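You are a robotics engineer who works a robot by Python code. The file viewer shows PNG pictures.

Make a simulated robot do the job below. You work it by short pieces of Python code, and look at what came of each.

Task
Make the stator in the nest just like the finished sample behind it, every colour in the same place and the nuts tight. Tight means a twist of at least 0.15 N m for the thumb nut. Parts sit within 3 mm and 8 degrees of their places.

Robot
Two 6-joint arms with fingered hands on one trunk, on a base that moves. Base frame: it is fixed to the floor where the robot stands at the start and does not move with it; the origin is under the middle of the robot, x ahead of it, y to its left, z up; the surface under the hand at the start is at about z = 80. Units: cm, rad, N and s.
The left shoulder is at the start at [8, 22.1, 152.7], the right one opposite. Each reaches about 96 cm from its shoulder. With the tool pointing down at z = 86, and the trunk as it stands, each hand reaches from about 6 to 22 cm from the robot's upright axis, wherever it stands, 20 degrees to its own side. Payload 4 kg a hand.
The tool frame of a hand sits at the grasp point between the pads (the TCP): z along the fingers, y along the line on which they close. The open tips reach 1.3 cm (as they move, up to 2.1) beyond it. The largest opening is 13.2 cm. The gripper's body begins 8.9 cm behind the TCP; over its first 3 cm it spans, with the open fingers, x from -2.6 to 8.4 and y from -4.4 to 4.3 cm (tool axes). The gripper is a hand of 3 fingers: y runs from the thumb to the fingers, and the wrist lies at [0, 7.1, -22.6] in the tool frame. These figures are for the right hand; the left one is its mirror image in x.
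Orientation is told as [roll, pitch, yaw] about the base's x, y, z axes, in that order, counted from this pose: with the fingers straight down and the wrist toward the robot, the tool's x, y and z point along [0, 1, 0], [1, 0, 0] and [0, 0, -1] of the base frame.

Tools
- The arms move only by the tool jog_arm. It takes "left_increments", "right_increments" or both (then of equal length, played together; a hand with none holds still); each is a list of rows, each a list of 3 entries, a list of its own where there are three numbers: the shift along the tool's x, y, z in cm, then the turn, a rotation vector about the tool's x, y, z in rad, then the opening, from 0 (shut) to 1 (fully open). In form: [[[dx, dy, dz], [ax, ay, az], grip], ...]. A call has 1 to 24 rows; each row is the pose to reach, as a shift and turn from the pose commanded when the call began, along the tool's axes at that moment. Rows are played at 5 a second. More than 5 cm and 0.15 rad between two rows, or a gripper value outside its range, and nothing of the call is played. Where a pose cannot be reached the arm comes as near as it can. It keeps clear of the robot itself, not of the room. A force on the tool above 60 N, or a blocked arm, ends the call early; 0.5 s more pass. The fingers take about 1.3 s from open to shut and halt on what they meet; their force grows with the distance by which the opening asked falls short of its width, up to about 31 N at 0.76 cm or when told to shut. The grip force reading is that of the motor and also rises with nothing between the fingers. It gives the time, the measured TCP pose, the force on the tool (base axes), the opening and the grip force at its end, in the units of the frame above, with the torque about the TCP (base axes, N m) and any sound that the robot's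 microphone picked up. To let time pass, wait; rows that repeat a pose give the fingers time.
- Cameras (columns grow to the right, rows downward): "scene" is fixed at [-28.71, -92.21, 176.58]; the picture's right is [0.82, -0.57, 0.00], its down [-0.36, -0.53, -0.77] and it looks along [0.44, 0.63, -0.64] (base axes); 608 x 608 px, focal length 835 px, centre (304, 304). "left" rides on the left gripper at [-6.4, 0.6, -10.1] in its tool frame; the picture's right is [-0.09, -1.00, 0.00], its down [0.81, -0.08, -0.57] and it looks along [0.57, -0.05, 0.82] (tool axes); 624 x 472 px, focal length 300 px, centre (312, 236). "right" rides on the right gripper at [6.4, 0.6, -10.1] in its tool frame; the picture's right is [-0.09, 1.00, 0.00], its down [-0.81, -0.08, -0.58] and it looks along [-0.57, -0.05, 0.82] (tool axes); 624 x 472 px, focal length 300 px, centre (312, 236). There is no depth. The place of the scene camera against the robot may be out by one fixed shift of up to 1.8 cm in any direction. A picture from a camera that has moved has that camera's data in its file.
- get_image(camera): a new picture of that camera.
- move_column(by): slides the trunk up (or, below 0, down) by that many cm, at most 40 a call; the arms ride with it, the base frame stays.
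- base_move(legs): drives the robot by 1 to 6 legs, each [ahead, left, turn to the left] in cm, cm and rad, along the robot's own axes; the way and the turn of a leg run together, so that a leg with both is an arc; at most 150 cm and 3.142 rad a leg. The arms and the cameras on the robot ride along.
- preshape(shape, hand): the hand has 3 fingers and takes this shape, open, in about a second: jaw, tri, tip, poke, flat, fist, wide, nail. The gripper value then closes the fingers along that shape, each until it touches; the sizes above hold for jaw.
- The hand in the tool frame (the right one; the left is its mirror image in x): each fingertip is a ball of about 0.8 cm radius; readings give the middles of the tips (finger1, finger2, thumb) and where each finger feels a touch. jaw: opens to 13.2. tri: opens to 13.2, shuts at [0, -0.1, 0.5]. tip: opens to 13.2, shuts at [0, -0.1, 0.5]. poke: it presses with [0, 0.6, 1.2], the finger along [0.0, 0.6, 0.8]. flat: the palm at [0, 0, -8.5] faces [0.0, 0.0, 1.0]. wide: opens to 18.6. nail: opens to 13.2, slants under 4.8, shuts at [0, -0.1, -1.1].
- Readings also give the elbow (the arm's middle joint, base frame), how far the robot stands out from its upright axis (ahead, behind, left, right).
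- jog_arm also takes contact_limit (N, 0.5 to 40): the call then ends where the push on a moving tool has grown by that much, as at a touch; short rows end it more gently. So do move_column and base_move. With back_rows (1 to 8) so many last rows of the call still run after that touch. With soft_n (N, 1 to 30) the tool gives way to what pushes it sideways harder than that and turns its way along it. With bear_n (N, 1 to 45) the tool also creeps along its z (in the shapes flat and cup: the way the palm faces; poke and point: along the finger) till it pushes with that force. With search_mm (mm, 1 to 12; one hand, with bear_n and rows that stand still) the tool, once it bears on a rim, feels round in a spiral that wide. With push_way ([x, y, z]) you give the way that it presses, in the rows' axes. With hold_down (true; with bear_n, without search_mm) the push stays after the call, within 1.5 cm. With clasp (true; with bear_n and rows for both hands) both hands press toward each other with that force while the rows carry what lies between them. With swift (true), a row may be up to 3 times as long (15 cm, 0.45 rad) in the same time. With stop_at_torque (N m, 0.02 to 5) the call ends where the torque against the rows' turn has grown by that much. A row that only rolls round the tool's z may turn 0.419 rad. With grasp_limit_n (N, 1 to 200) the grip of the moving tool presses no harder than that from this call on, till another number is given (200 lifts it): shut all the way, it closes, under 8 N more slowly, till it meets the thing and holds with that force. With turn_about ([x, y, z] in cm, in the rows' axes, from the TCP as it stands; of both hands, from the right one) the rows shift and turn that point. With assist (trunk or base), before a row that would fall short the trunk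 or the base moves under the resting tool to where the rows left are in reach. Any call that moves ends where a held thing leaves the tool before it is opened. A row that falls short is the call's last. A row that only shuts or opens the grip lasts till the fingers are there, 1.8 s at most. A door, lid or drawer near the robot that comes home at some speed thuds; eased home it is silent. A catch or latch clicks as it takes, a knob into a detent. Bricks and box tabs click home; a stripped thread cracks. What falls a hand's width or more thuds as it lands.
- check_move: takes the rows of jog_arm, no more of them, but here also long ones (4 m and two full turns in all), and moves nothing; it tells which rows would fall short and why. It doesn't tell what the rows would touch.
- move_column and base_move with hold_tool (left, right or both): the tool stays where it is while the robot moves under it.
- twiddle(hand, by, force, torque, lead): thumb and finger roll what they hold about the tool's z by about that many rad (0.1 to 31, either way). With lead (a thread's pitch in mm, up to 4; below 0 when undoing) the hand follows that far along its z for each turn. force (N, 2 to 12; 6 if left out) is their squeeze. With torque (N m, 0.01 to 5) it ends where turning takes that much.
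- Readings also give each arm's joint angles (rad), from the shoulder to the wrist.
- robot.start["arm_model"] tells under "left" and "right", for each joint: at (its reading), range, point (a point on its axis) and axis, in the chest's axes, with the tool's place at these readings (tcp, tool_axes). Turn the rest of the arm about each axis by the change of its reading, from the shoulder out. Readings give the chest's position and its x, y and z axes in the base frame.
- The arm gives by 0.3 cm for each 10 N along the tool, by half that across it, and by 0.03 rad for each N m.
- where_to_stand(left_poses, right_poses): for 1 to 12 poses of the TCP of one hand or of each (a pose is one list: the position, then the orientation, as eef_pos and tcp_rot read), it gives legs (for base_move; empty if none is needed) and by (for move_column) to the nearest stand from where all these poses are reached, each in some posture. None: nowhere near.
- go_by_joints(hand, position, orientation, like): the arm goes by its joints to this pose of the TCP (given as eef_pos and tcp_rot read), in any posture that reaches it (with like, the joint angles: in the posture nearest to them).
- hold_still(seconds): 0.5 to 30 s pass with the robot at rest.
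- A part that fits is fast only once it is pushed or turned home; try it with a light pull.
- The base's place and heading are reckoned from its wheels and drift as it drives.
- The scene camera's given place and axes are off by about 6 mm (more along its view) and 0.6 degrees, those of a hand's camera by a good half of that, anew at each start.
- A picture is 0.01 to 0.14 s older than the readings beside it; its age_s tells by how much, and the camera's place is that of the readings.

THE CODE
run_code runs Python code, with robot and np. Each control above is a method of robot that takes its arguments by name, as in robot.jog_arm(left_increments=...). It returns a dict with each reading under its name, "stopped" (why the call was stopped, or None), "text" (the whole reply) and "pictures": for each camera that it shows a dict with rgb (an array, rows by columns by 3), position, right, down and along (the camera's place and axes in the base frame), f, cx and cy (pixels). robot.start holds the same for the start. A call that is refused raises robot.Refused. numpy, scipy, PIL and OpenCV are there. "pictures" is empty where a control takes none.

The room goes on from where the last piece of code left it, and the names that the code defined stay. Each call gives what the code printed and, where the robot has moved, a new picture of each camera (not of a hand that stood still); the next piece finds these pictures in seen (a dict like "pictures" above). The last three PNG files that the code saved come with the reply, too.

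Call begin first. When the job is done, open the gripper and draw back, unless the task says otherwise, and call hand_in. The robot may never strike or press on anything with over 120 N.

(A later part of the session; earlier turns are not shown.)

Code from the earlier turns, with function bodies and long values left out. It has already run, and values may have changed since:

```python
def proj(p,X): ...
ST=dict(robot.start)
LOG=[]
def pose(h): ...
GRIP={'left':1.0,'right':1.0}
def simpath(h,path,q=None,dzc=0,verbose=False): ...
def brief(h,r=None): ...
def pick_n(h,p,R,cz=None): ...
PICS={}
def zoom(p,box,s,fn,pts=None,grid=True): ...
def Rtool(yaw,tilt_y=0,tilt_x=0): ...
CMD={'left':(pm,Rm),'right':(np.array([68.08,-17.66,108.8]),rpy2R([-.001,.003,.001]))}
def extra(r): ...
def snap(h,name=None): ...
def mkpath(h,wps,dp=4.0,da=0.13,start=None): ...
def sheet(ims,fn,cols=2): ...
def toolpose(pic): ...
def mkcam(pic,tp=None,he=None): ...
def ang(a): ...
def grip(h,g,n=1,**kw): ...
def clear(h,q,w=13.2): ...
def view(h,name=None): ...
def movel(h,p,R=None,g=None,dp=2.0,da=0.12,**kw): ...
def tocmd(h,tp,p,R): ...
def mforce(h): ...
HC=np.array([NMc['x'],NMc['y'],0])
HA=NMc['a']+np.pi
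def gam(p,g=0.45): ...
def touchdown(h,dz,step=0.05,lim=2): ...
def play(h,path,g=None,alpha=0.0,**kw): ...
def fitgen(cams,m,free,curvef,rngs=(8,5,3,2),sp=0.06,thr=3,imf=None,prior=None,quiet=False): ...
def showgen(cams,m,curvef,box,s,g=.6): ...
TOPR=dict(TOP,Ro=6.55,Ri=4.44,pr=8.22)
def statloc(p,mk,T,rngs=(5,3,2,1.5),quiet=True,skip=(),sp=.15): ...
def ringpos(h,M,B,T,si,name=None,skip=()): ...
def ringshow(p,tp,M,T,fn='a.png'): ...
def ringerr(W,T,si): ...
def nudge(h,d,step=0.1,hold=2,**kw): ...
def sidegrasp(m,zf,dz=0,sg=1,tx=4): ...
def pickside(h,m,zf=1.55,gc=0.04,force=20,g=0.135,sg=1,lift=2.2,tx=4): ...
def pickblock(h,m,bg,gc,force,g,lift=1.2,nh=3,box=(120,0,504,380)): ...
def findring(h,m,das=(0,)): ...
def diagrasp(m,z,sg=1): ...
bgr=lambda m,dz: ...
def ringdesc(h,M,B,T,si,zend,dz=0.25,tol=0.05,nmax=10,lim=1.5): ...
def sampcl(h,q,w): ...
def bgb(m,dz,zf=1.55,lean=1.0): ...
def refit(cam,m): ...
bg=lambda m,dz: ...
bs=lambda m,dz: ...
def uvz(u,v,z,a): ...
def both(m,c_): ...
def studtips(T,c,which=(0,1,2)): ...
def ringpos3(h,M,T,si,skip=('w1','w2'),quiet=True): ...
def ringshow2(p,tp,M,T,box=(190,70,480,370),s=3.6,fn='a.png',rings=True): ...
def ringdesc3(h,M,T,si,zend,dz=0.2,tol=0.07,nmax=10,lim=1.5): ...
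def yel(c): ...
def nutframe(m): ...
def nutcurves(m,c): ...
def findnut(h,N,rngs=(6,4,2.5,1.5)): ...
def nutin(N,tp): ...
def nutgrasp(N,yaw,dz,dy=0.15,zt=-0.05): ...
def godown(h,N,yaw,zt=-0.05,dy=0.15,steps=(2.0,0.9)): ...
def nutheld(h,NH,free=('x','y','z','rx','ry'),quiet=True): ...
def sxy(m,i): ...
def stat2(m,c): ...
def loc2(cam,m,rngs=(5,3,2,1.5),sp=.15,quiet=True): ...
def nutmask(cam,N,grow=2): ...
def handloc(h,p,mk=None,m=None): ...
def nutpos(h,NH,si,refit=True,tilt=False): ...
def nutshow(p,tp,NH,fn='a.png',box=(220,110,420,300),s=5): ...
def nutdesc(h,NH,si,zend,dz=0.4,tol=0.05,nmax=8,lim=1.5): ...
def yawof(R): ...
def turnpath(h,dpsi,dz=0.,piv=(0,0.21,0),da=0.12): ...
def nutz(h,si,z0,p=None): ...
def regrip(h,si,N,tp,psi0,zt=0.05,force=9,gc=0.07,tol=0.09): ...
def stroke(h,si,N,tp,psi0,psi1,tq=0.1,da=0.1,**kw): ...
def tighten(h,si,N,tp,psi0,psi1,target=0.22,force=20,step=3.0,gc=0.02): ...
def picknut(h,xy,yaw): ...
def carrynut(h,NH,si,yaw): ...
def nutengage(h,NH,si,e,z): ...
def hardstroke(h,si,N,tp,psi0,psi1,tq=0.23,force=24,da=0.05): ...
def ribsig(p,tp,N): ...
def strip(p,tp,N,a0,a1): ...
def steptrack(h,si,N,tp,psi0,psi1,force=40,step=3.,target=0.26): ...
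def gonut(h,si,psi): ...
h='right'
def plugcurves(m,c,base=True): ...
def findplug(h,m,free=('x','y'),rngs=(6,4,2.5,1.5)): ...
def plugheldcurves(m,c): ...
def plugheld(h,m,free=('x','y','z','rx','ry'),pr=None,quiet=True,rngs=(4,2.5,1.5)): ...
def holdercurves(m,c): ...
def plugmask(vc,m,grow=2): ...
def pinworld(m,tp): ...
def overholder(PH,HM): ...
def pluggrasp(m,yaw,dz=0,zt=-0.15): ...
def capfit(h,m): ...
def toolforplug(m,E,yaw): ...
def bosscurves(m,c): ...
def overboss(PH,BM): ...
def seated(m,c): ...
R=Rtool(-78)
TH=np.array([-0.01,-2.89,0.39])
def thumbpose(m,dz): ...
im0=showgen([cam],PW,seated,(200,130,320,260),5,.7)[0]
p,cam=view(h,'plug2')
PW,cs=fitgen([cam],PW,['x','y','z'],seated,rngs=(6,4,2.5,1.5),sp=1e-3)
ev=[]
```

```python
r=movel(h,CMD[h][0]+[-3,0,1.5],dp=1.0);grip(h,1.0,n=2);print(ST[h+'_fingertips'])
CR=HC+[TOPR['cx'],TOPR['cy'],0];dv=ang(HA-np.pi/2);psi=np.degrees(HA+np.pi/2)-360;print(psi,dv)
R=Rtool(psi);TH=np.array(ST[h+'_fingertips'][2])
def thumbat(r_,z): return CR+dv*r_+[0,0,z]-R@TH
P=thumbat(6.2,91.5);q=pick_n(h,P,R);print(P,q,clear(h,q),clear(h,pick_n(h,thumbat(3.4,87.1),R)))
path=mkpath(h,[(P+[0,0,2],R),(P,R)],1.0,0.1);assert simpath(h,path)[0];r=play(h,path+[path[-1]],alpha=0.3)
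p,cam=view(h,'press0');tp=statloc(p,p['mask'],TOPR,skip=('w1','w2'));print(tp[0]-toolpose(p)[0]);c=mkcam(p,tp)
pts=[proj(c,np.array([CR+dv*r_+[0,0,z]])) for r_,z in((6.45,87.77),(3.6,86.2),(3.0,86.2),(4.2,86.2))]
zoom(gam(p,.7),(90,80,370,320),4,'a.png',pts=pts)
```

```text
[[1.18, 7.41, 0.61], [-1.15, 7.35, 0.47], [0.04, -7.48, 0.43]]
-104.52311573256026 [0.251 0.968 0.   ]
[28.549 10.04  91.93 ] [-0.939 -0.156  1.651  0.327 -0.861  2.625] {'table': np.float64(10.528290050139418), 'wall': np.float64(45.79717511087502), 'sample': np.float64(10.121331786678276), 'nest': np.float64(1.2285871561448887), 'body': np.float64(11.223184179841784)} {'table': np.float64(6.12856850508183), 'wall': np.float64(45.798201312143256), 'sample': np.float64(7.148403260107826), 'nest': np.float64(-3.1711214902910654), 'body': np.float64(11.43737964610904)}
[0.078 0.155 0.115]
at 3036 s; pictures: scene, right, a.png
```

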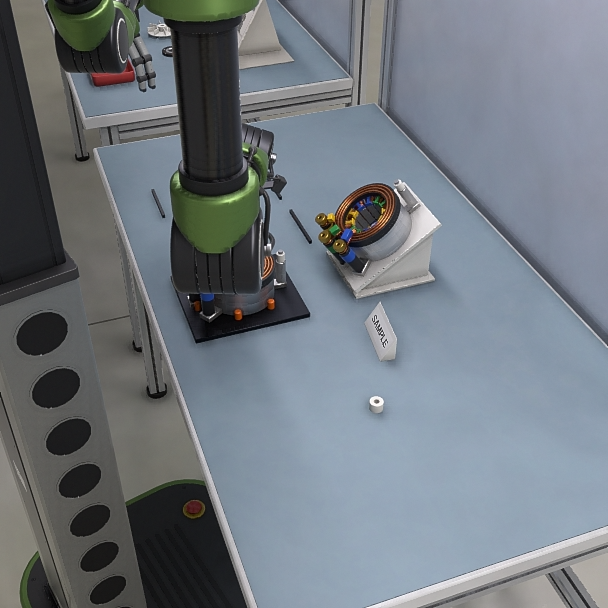

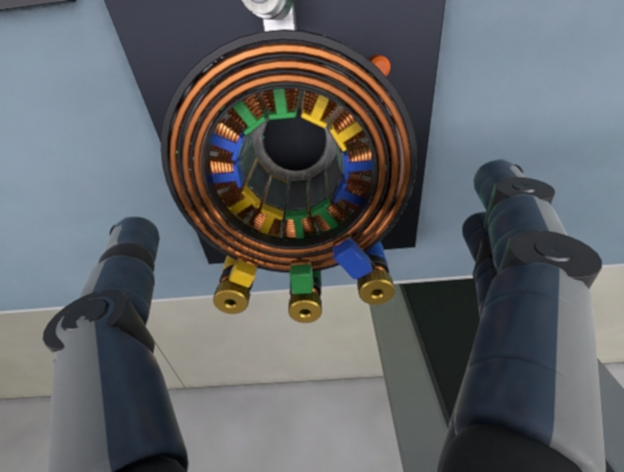

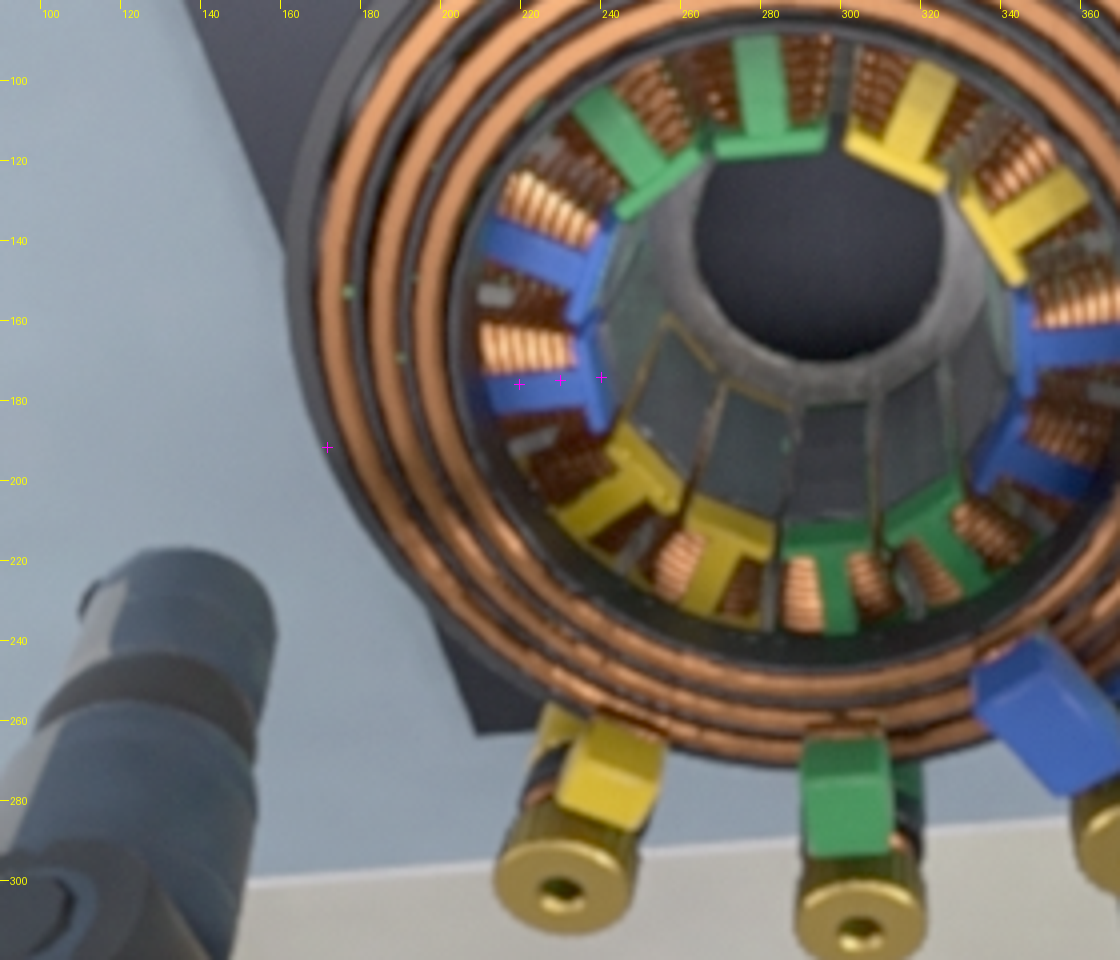

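```python
print(h, GRIP, CR, dv, TH)
print(pose('right'))
for k,p in seen.items(): print(k, p['rgb'].shape)
```

```text
right {'left': 0.9, 'right': 1.0} [28.909 11.27   0.   ] [0.251 0.968 0.   ] [ 0.04 -7.48  0.43]
(array([28.39, 10.12, 92.05]), array([[ 0.967, -0.254,  0.   ],
       [-0.254, -0.967,  0.001],
       [ 0.   , -0.001, -1.   ]]))
scene (608, 608, 3)
right (472, 624, 3)
left (472, 624, 3)
at 3036 s; pictures: none, as the robot has not moved
```

```python
print(CMD['right'])
from PIL import Image
Image.fromarray(seen['right']['rgb']).resize((1248,944),Image.LANCZOS).save('r.png')
Image.fromarray(seen['scene']['rgb']).resize((1216,1216),Image.LANCZOS).save('s.png')
```

```text
(array([28.501, 10.064, 91.966]), array([[ 0.968, -0.252,  0.   ],
       [-0.252, -0.968,  0.   ],
       [ 0.   , -0.   , -1.   ]]))
at 3036 s; pictures: r.png, s.png
```

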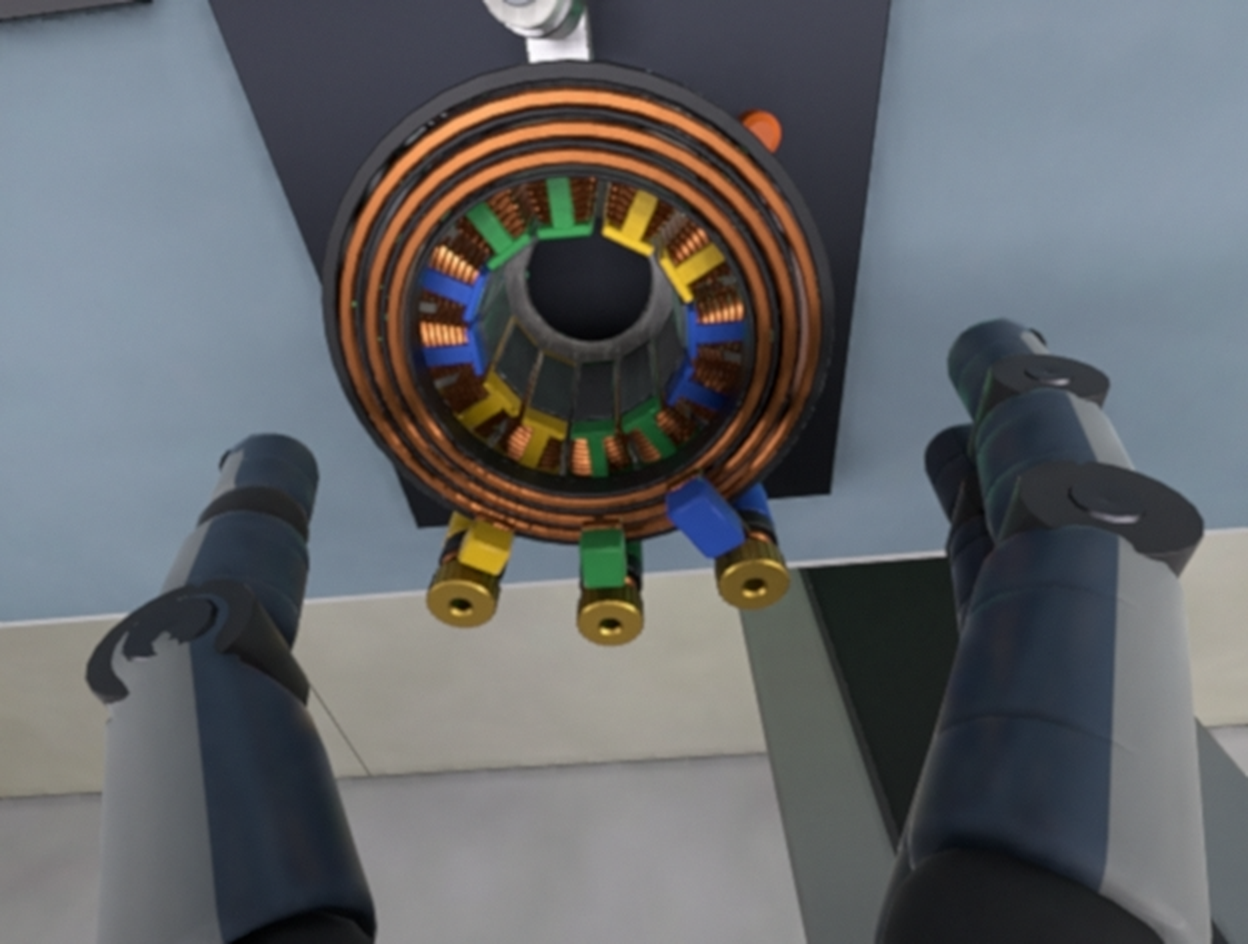

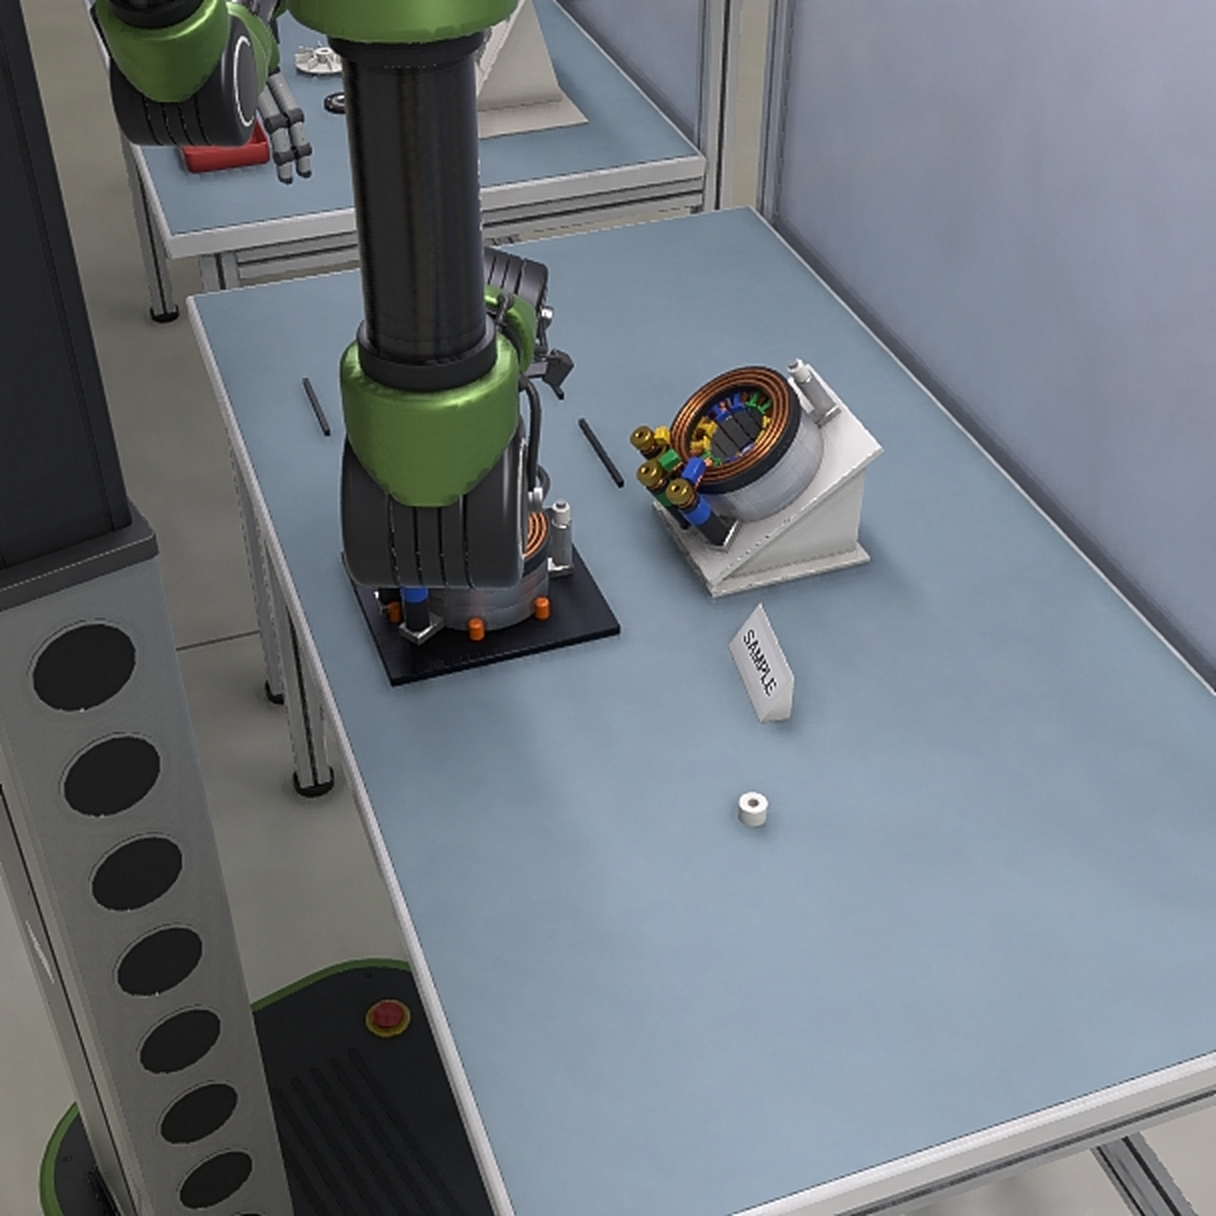

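```python
r=nudge(h,np.array([0,0,-2.0]),step=0.5,contact_limit=2);brief(h)
r=touchdown(h,1.2,step=0.07,lim=2);brief(h);print(extra(r))
p=snap(h,'pc0');Image.fromarray(p['rgb']).resize((1248,944),Image.LANCZOS).save('r.png')
```

```text
right t 3037.8 pos [28.62, 10.21, 89.97] rpy [   0.     0.2 -104.7] F [-0.4, 0.2, 0.0] M [-0.03, -0.01, 0.0] w 13.14 gf 0.1 stop None
tcp [28.52 10.1  88.82] F [0.2, -0.4, 0.5] tips z [np.float64(88.17), np.float64(88.32), np.float64(88.43)] touch [None, None, [0.02, -7.5, 1.1]] [None, None, np.float64(87.76)] tips [[1.18, 7.41, 0.61], [-1.15, 7.35, 0.47], [0.04, -7.48, 0.43]]
right t 3041.8 pos [28.52, 10.1, 88.82] rpy [  -0.2    0.3 -104.6] F [0.2, -0.4, 0.5] M [0.11, 0.01, 0.02] w 13.14 gf 0.0 stop None
[]
at 3042 s; pictures: scene, right, r.png
```

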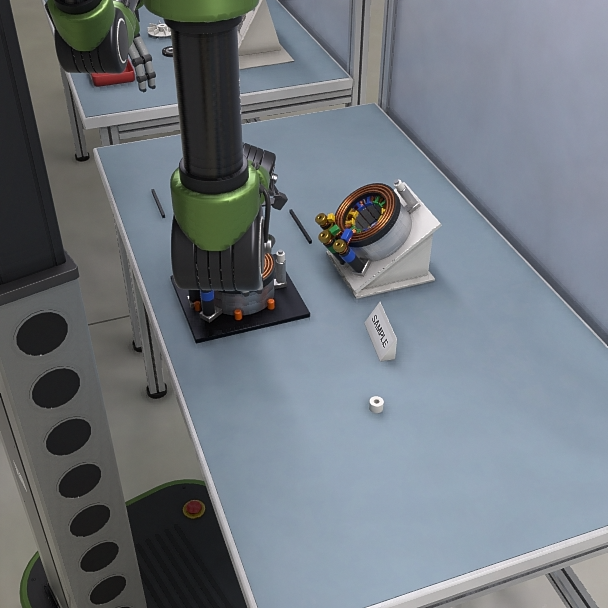

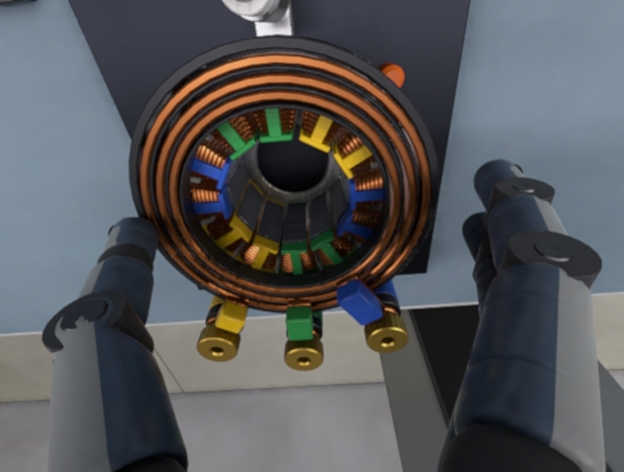

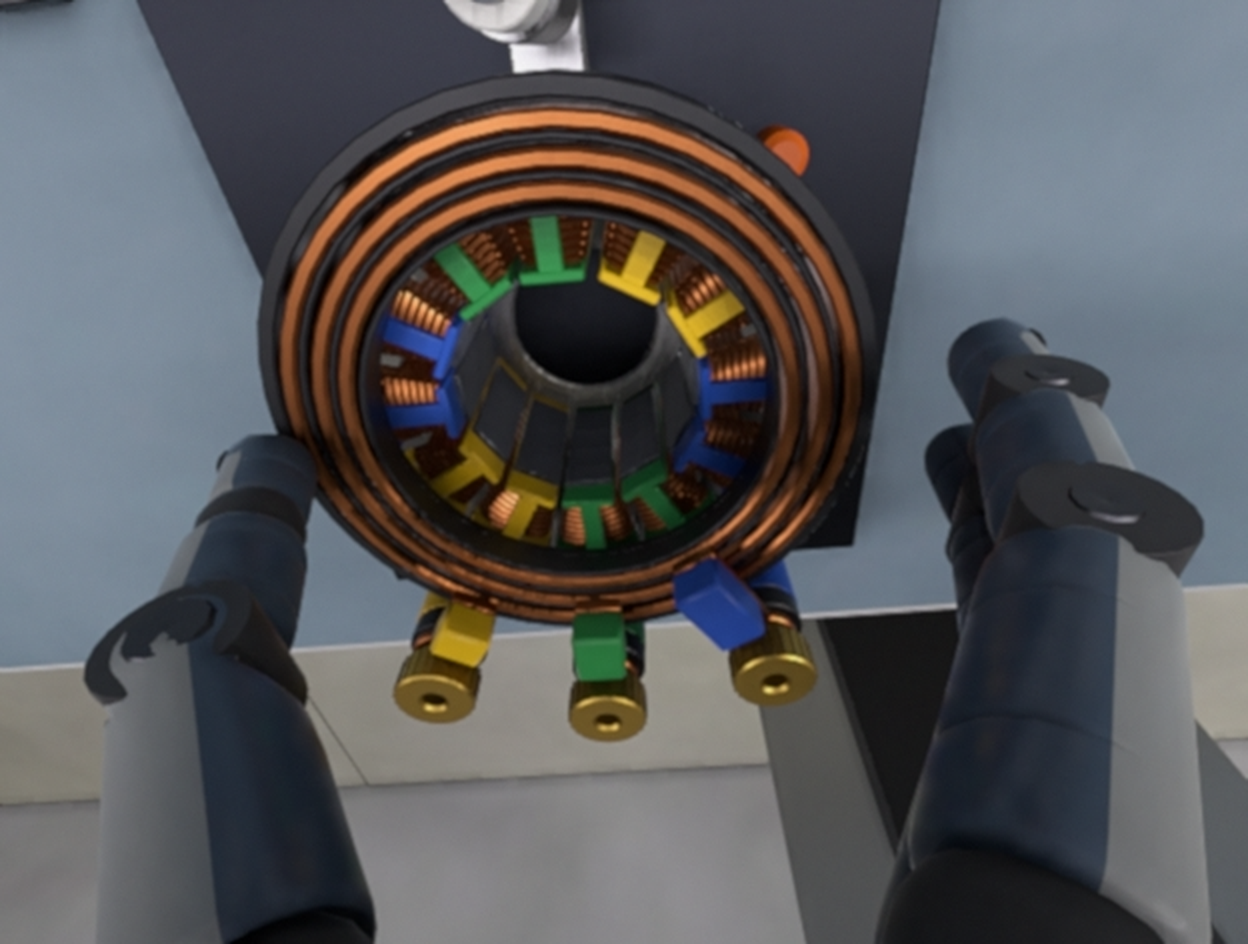

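```python
for i in range(14):
    r=nudge(h,np.array([0,0,-0.08]),step=0.08,hold=2,contact_limit=12)
    P,Rm=pose(h);F=mforce(h);t=r.get(h+'_touch')
    print(i,'cmd z',round(CMD[h][0][2],2),'P',P,'F',F,'touch',None if t[2] is None else np.round(P+Rm@t[2],2),'w',ST[h+'_grip_width'],'th',ST[h+'_fingertips'][2],extra(r),r['stopped'])
    if F[2]>11 or np.hypot(F[0],F[1])>6 or r['stopped']: break
p=snap(h,'pc1');Image.fromarray(p['rgb']).resize((1248,944),Image.LANCZOS).save('r.png')
```

```text
0 cmd z 88.69 P [28.57 10.15 88.78] F [-0.16 -0.45  3.64] touch [30.38 17.38 87.8 ] w 13.19 th [0.04, -7.48, 0.43] [] None
1 cmd z 88.61 P [28.49 10.17 88.76] F [-0.16  0.32  3.11] touch [30.42 17.51 87.78] w 13.06 th [0.04, -7.48, 0.43] [] None
2 cmd z 88.53 P [28.63 10.16 88.61] F [-0.19 -0.52  6.18] touch [30.56 17.31 87.65] w 13.19 th [-0.05, -7.55, 0.53] [] None
3 cmd z 88.45 P [28.56 10.24 88.6 ] F [-0.19  0.13  5.33] touch [30.48 17.41 87.77] w 13.19 th [0.02, -7.62, 0.39] [] None
4 cmd z 88.37 P [28.44 10.25 88.59] F [0.15 0.41 7.01] touch [30.34 17.37 87.75] w 13.19 th [0.02, -7.62, 0.39] [] None
5 cmd z 88.29 P [28.51 10.4  88.52] F [0.46 1.97 5.6 ] touch [30.32 17.4  87.82] w 13.06 th [0.0, -7.6, 0.28] [] None
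6 cmd z 88.21 P [28.53 10.37 88.52] F [0.18 1.98 6.5 ] touch [30.34 17.31 87.68] w 13.15 th [0.03, -7.59, 0.38] [] None
7 cmd z 88.13 P [28.53 10.4  88.5 ] F [0.35 2.58 8.14] touch [30.29 17.38 87.64] w 13.15 th [0.02, -7.55, 0.41] [] None
8 cmd z 88.05 P [28.65 10.38 88.46] F [1.07 2.78 8.02] touch [30.44 17.32 87.76] w 13.15 th [0.02, -7.55, 0.41] [] None
9 cmd z 87.97 P [28.53 10.48 88.36] F [1.11 3.39 9.08] touch [30.36 17.28 87.61] w 13.18 th [-0.07, -7.65, 0.36] [] None
10 cmd z 87.89 P [28.54 10.52 88.34] F [1.51 5.32 7.63] touch [30.43 17.36 87.71] w 13.13 th [-0.06, -7.51, 0.39] [] None
  stop/dev: None [ 0.129  0.466  0.394  1.576 -0.472 -0.15 ]
11 cmd z 88.2 P [28.63 10.53 88.2 ] F [2.14 4.34 9.05] touch [30.49 17.45 87.62] w 13.18 th [-0.06, -7.51, 0.39] [] None
12 cmd z 88.12 P [28.67 10.64 88.13] F [ 1.73  4.62 10.33] touch [30.49 17.43 87.52] w 13.17 th [-0.06, -7.51, 0.39] [] None
13 cmd z 88.04 P [28.53 10.58 88.01] F [2.18 6.42 8.44] touch [30.38 17.29 87.61] w 13.19 th [-0.02, -7.64, 0.39] [] None
at 3055 s; pictures: scene, right, r.png
```

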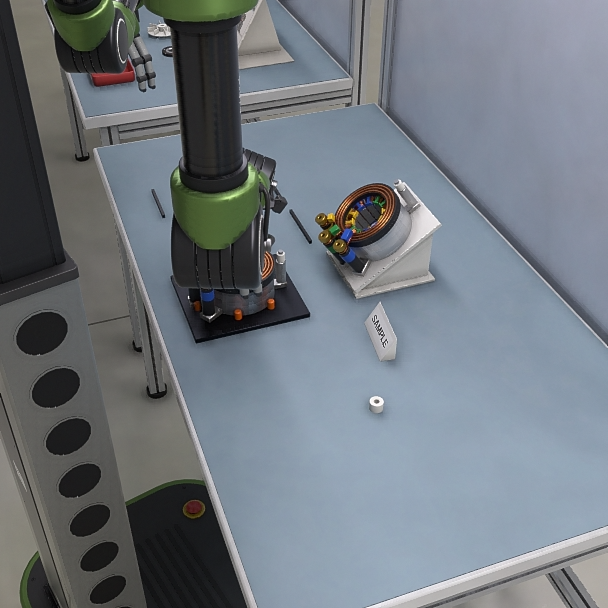

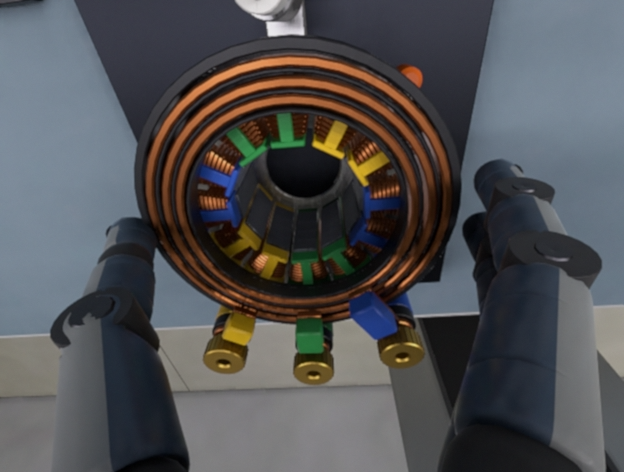

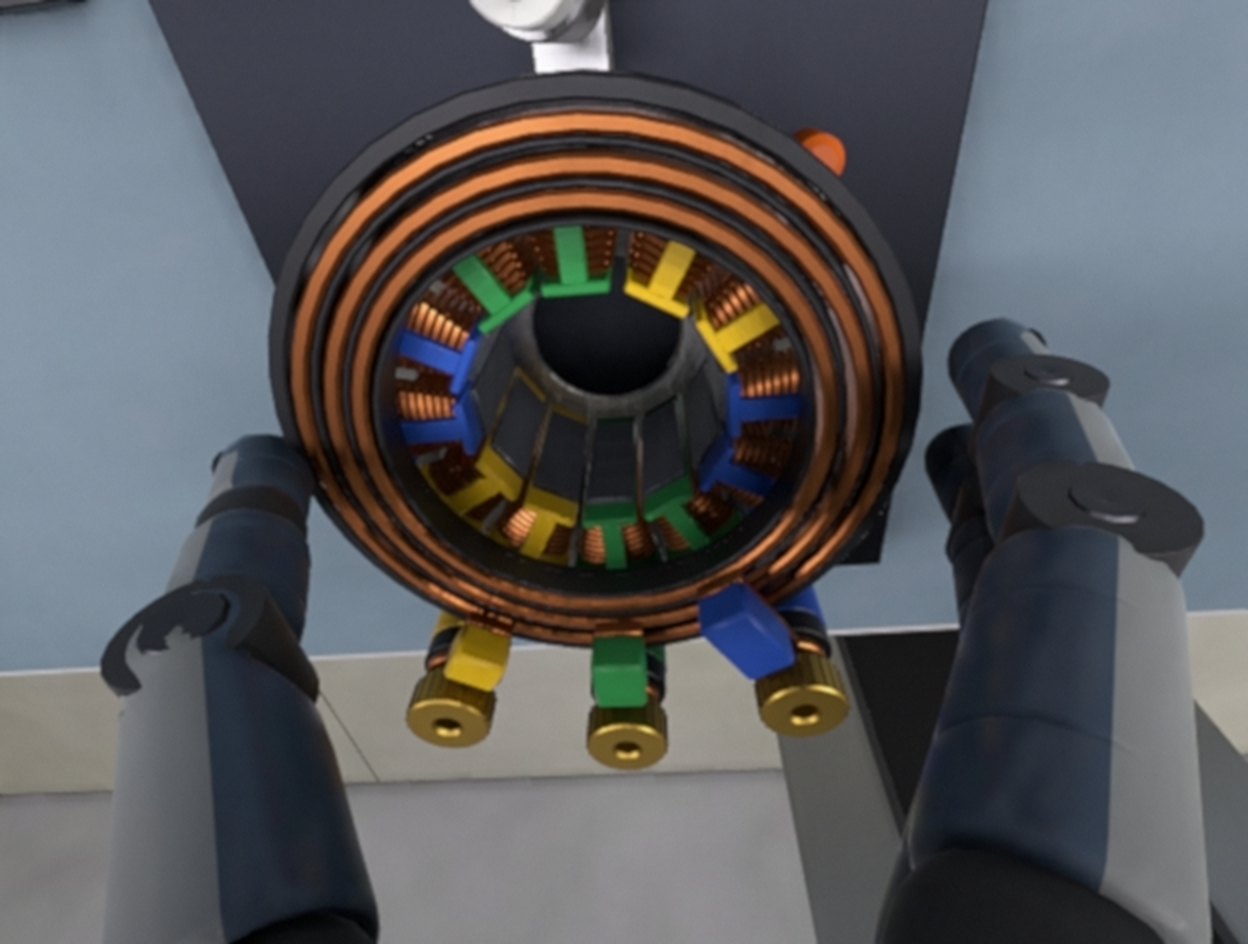

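```python
pc,Rc=CMD[h]
r=movel(h,np.array([28.5,10.1,90.0]),R,dp=0.4);brief(h);print(extra(r))
tgt=thumbat(3.4,89.6)
print(tgt)
r=movel(h,tgt,R,dp=0.8);r=play(h,[(tgt,R)]*2);brief(h)
p=snap(h,'pt0')
try:
    tp=statloc(p,p.get('mask',PICS['press0'].get('mask')),TOPR,skip=('w1','w2'))
    print(tp)
except Exception as e:
    import traceback;traceback.print_exc()
Image.fromarray(p['rgb']).resize((1248,944),Image.LANCZOS).save('r.png')
```

```text
stop/dev: None [-0.1   -0.39  -0.38  -1.539  0.455  0.187]
right t 3056.5 pos [28.4, 9.71, 89.62] rpy [  -0.1   -1.6 -104.3] F [-0.2, 0.2, -0.3] M [-0.02, 0.0, 0.0] w 13.19 gf 0.0 stop None
[]
[27.847  7.33  90.03 ]
right t 3058.3 pos [27.83, 7.41, 89.95] rpy [  -0.1   -0.2 -104.6] F [-0.3, 0.0, -0.2] M [0.03, -0.02, 0.06] w 13.19 gf 0.0 stop None
Traceback (most recent call last):
  File "code315", line 9, in <module>
    tp=statloc(p,p.get('mask',PICS['press0'].get('mask')),TOPR,skip=('w1','w2'))
  File "code179", line 28, in statloc
    tp=toolpose(p);cam=mkcam(p,tp);cam['mask']=np.maximum(p['mask'],mk)
                                                          ~^^^^^^^^
KeyError: 'mask'
at 3058 s; pictures: scene, right, r.png
```

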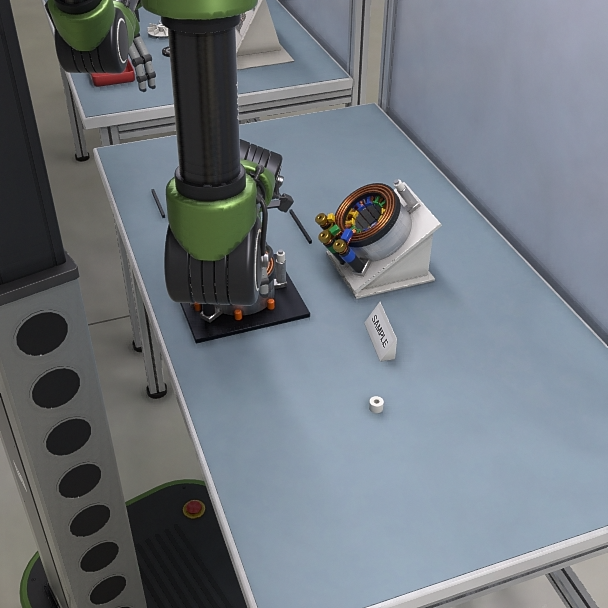

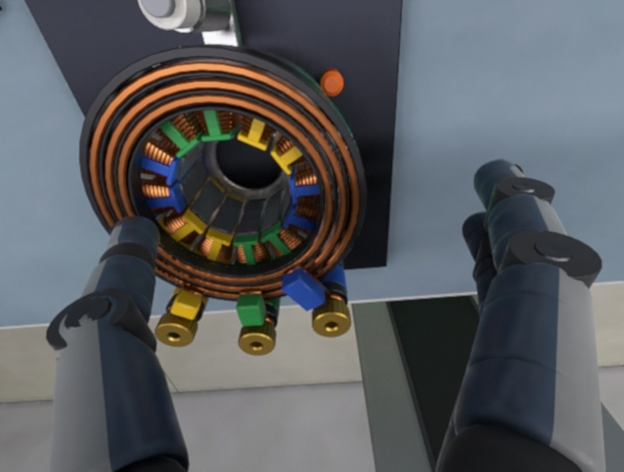

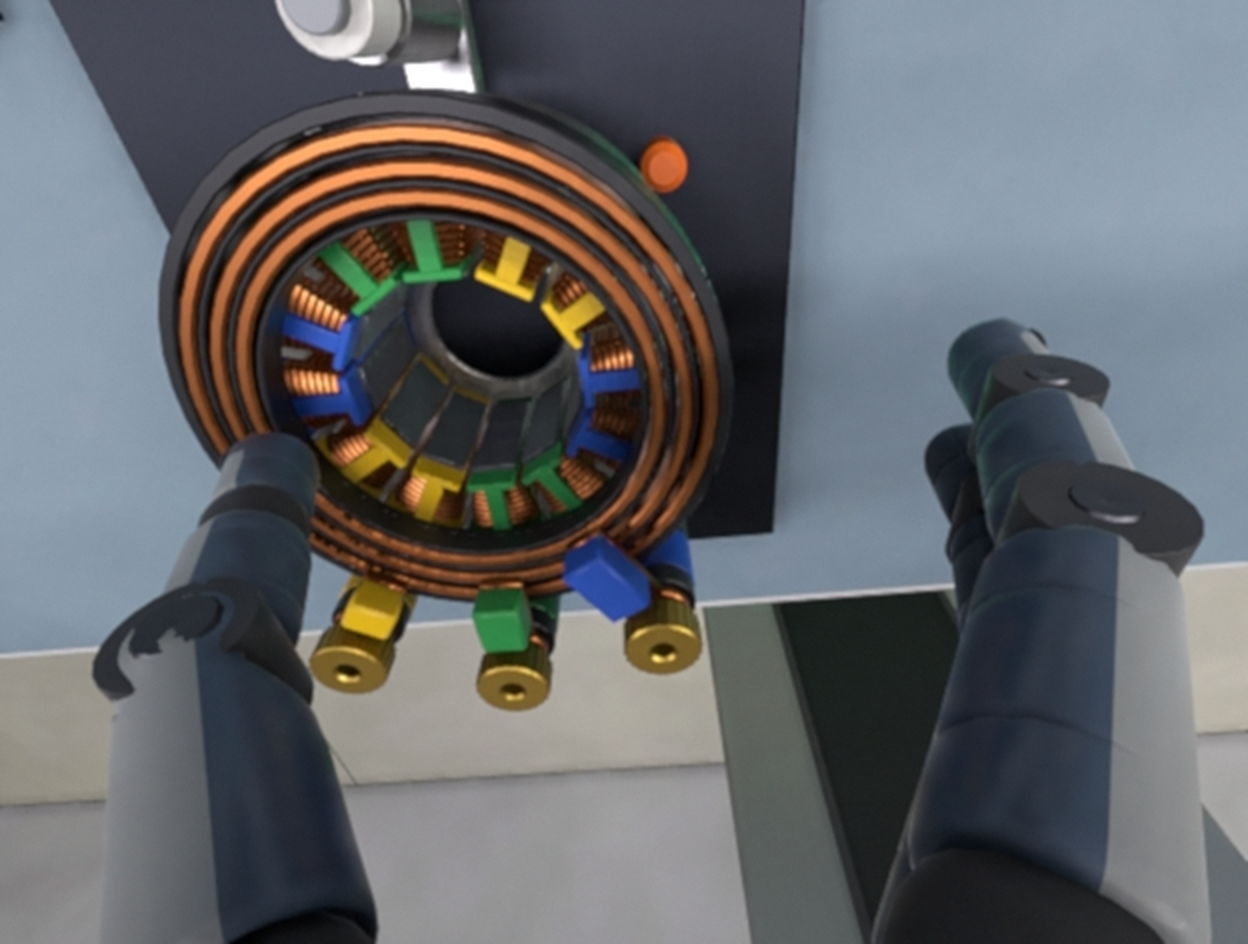

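```python
tgt=thumbat(3.3,88.0)
r=play(h,mkpath(h,[(tgt,R)],0.3)+[(tgt,R)]*2,contact_limit=2);brief(h);print(r.get(h+'_touch'))
if not r['stopped']:
    r=touchdown(h,1.3,step=0.07,lim=2);brief(h);print(extra(r))
p=snap(h,'pt1');Image.fromarray(p['rgb']).resize((1248,944),Image.LANCZOS).save('r.png')
```

```text
>> ["stopped in row 7 (right hand): the force on the tool changed by as much as was asked; the commanded pose now lies on the row's line, as far along as the tool got"]
  stop/dev: stopped in row 7 (right hand): the force on the tool changed by as much as was asked; the commanded pose now lies on the row's line, as far along as the tool got [-0.012  0.027  0.19  -0.068  0.195 -0.042]
right t 3060.2 pos [27.81, 7.26, 88.62] rpy [  -0.2   -0.1 -104.6] F [-0.6, -1.1, -0.4] M [0.03, -0.01, 0.0] w 13.19 gf 0.0 stop stopped in row 7 (right hand): the force on the tool changed by as much as was asked; the commanded pose now lies on the row's line, as far along as the tool got
[None, None, [-0.43, -8.38, 1.05]]
at 3060 s; pictures: scene, right, r.png
```

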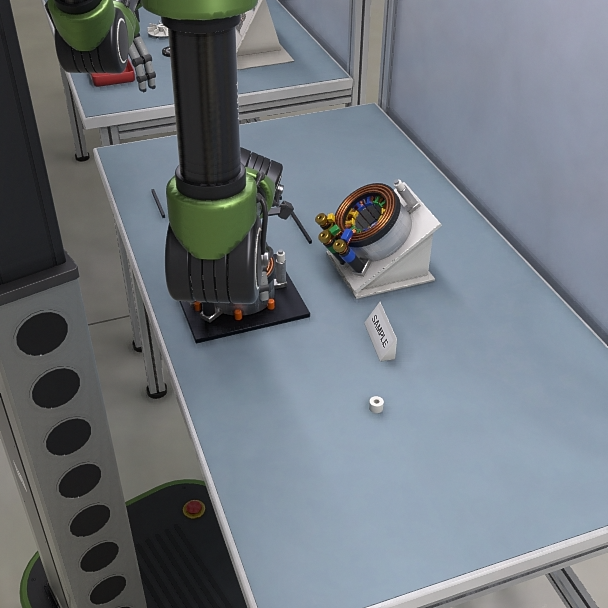

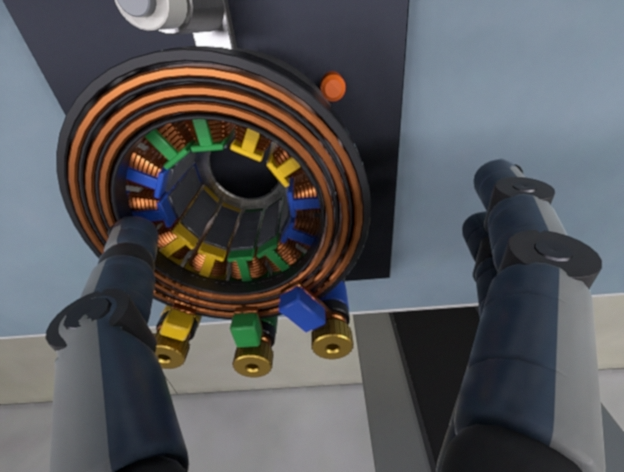

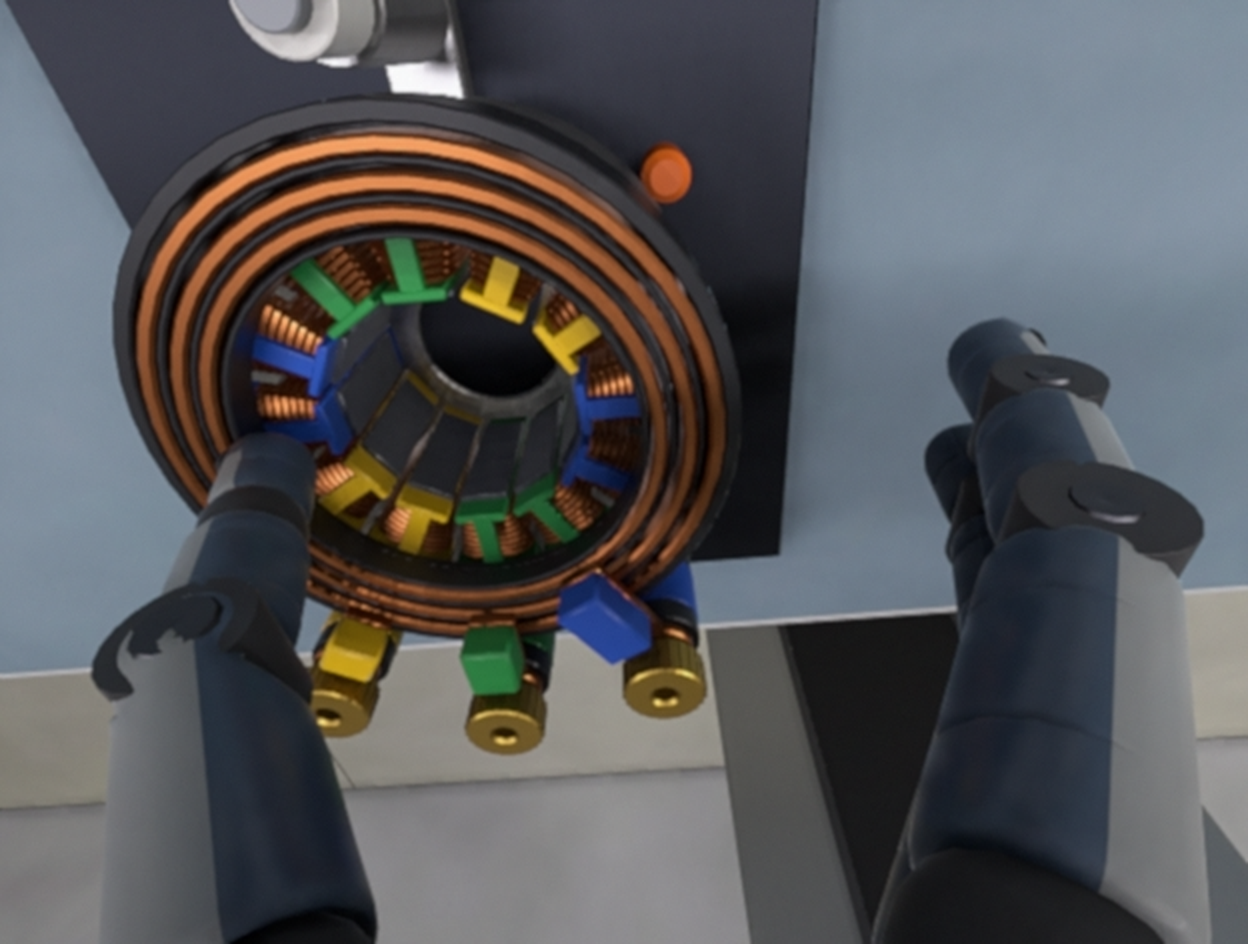

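```python
tgt=thumbat(3.0,88.3)
r=play(h,mkpath(h,[(tgt,R)],0.15)+[(tgt,R)]*2);brief(h);print(r.get(h+'_touch'))
r=touchdown(h,1.7,step=0.08,lim=2);brief(h);print(extra(r))
p=snap(h,'pt1');Image.fromarray(p['rgb']).resize((1248,944),Image.LANCZOS).save('r.png')
```

```text
right t 3061.5 pos [27.55, 6.92, 88.94] rpy [  -0.2   -0.2 -104.6] F [1.1, -0.2, -0.4] M [0.04, -0.02, 0.02] w 13.19 gf 0.1 stop None
None
  >> ["stopped in row 17 (right hand): the force on the tool changed by as much as was asked; the commanded pose now lies on the row's line, as far along as the tool got"]
  stop/dev: stopped in row 17 (right hand): the force on the tool changed by as much as was asked; the commanded pose now lies on the row's line, as far along as the tool got [ 0.003  0.147  0.83  -0.068  0.195 -0.042]
tcp [27.75  7.09 87.86] F [-0.1, 0.1, 0.3] tips z [np.float64(87.26), np.float64(87.41), np.float64(87.44)] touch [None, None, [-0.07, -7.48, 1.25]] [None, None, np.float64(86.6)] tips [[1.18, 7.41, 0.61], [-1.15, 7.35, 0.47], [0.06, -7.46, 0.4]]
right t 3065.4 pos [27.75, 7.09, 87.86] rpy [  -0.2   -0.1 -104.6] F [-0.1, 0.1, 0.3] M [0.03, -0.01, 0.0] w 13.08 gf 0.1 stop stopped in row 17 (right hand): the force on the tool changed by as much as was asked; the commanded pose now lies on the row's line, as far along as the tool got
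["stopped in row 17 (right hand): the force on the tool changed by as much as was asked; the commanded pose now lies on the row's line, as far along as the tool got"]
at 3065 s; pictures: scene, right, r.png
```

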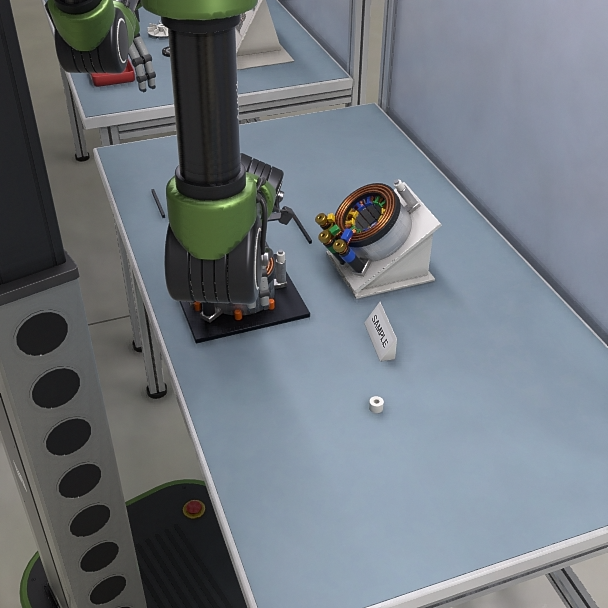

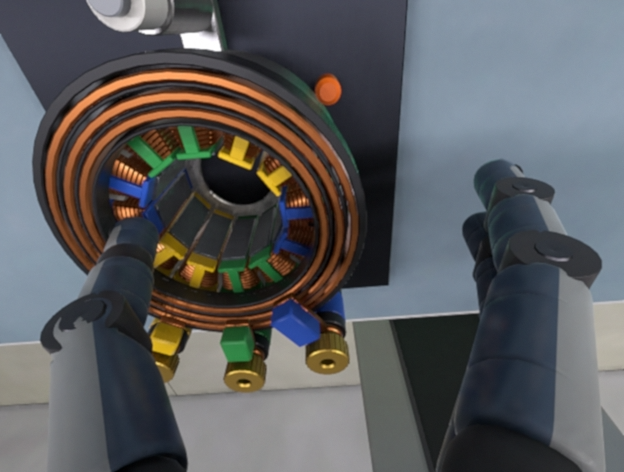

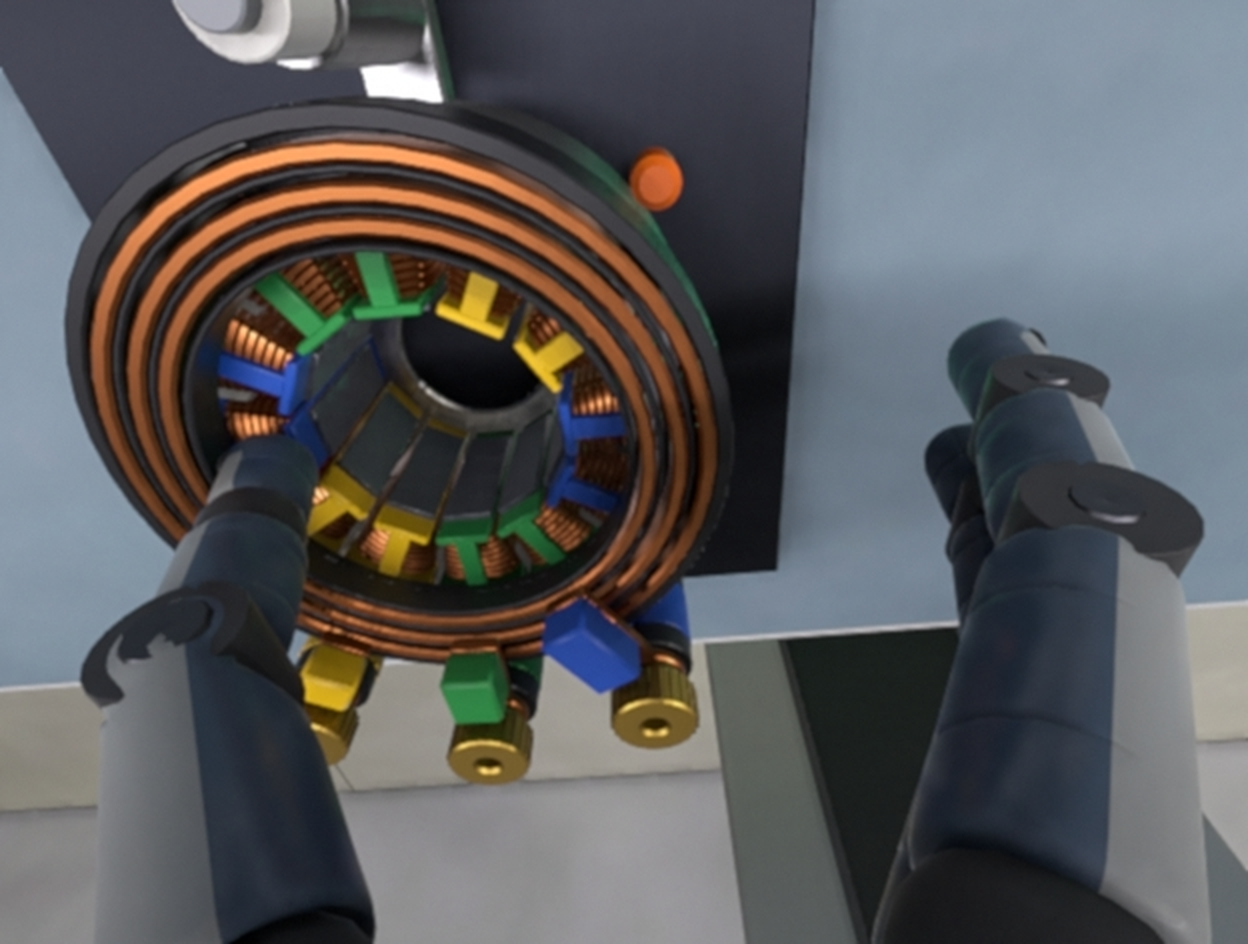

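```python
P0=pose(h)[0].copy();print('CMD',CMD[h][0],'P0',P0)
for i in range(16):
    r=nudge(h,np.array([0,0,-0.08]),step=0.08,hold=2,contact_limit=12)
    P,Rm=pose(h);F=mforce(h);t=r.get(h+'_touch')
    print(i,'cmd',np.round(CMD[h][0],2),'P',P,'F',F,'touch',None if (t is None or t[2] is None) else np.round(P+Rm@t[2],2),'th',np.round(P+Rm@ST[h+'_fingertips'][2],2),extra(r),r['stopped'])
    if F[2]>11 or np.hypot(F[0],F[1])>6 or r['stopped']: break
p=snap(h,'pt2');Image.fromarray(p['rgb']).resize((1248,944),Image.LANCZOS).save('r.png')
```

```text
CMD [27.75  7.09 87.86] P0 [27.75  7.09 87.86]
0 cmd [27.75  7.09 87.78] P [27.77  7.11 87.82] F [0.22 0.09 2.31] touch [29.66 14.33 86.72] th [29.7  14.32 87.43] [] None
1 cmd [27.75  7.09 87.7 ] P [27.81  7.09 87.85] F [ 0.04 -0.75  4.28] touch [29.7  14.38 86.83] th [29.75 14.3  87.49] [] None
2 cmd [27.75  7.09 87.62] P [27.76  6.94 87.65] F [ 0.12 -0.53  3.27] touch [29.59 14.36 86.66] th [29.68 14.26 87.37] [] None
3 cmd [27.75  7.09 87.54] P [27.78  6.94 87.65] F [-0.45 -0.52  5.04] touch [29.66 14.33 86.61] th [29.68 14.33 87.29] [] None
4 cmd [27.75  7.09 87.46] P [27.74  7.05 87.58] F [-0.26 -0.25  6.55] touch [29.64 14.38 86.74] th [29.66 14.28 87.37] [] None
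5 cmd [27.75  7.09 87.38] P [27.76  7.07 87.62] F [ 0.38 -0.37  6.56] touch [29.69 14.33 86.58] th [29.68 14.36 87.35] [] None
6 cmd [27.75  7.09 87.3 ] P [27.84  7.2  87.55] F [ 0.15 -1.69  7.6 ] touch [29.68 14.44 86.44] th [29.77 14.48 87.29] [] None
7 cmd [27.75  7.09 87.22] P [27.87  7.2  87.51] F [-0.51 -2.91 10.04] touch [29.76 14.48 86.6 ] th [29.78 14.49 87.32] [] None
8 cmd [27.75  7.09 87.14] P [27.73  7.07 87.46] F [-1.53 -1.27  8.51] touch [29.63 14.47 86.62] th [29.61 14.45 87.25] [] None
9 cmd [27.75  7.09 87.06] P [27.75  7.12 87.43] F [-1.15 -0.87  9.1 ] touch [29.58 14.39 86.66] th [29.58 14.36 87.19] [] None
  stop/dev: None [ 0.19   0.03   0.36   1.564 -0.819  0.109]
10 cmd [27.94  7.12 87.34] P [27.94  7.12 87.34] F [-1.93 -1.72 11.03] touch [29.86 14.35 86.55] th [29.79 14.36 87.12] [] None
at 3076 s; pictures: scene, right, r.png
```

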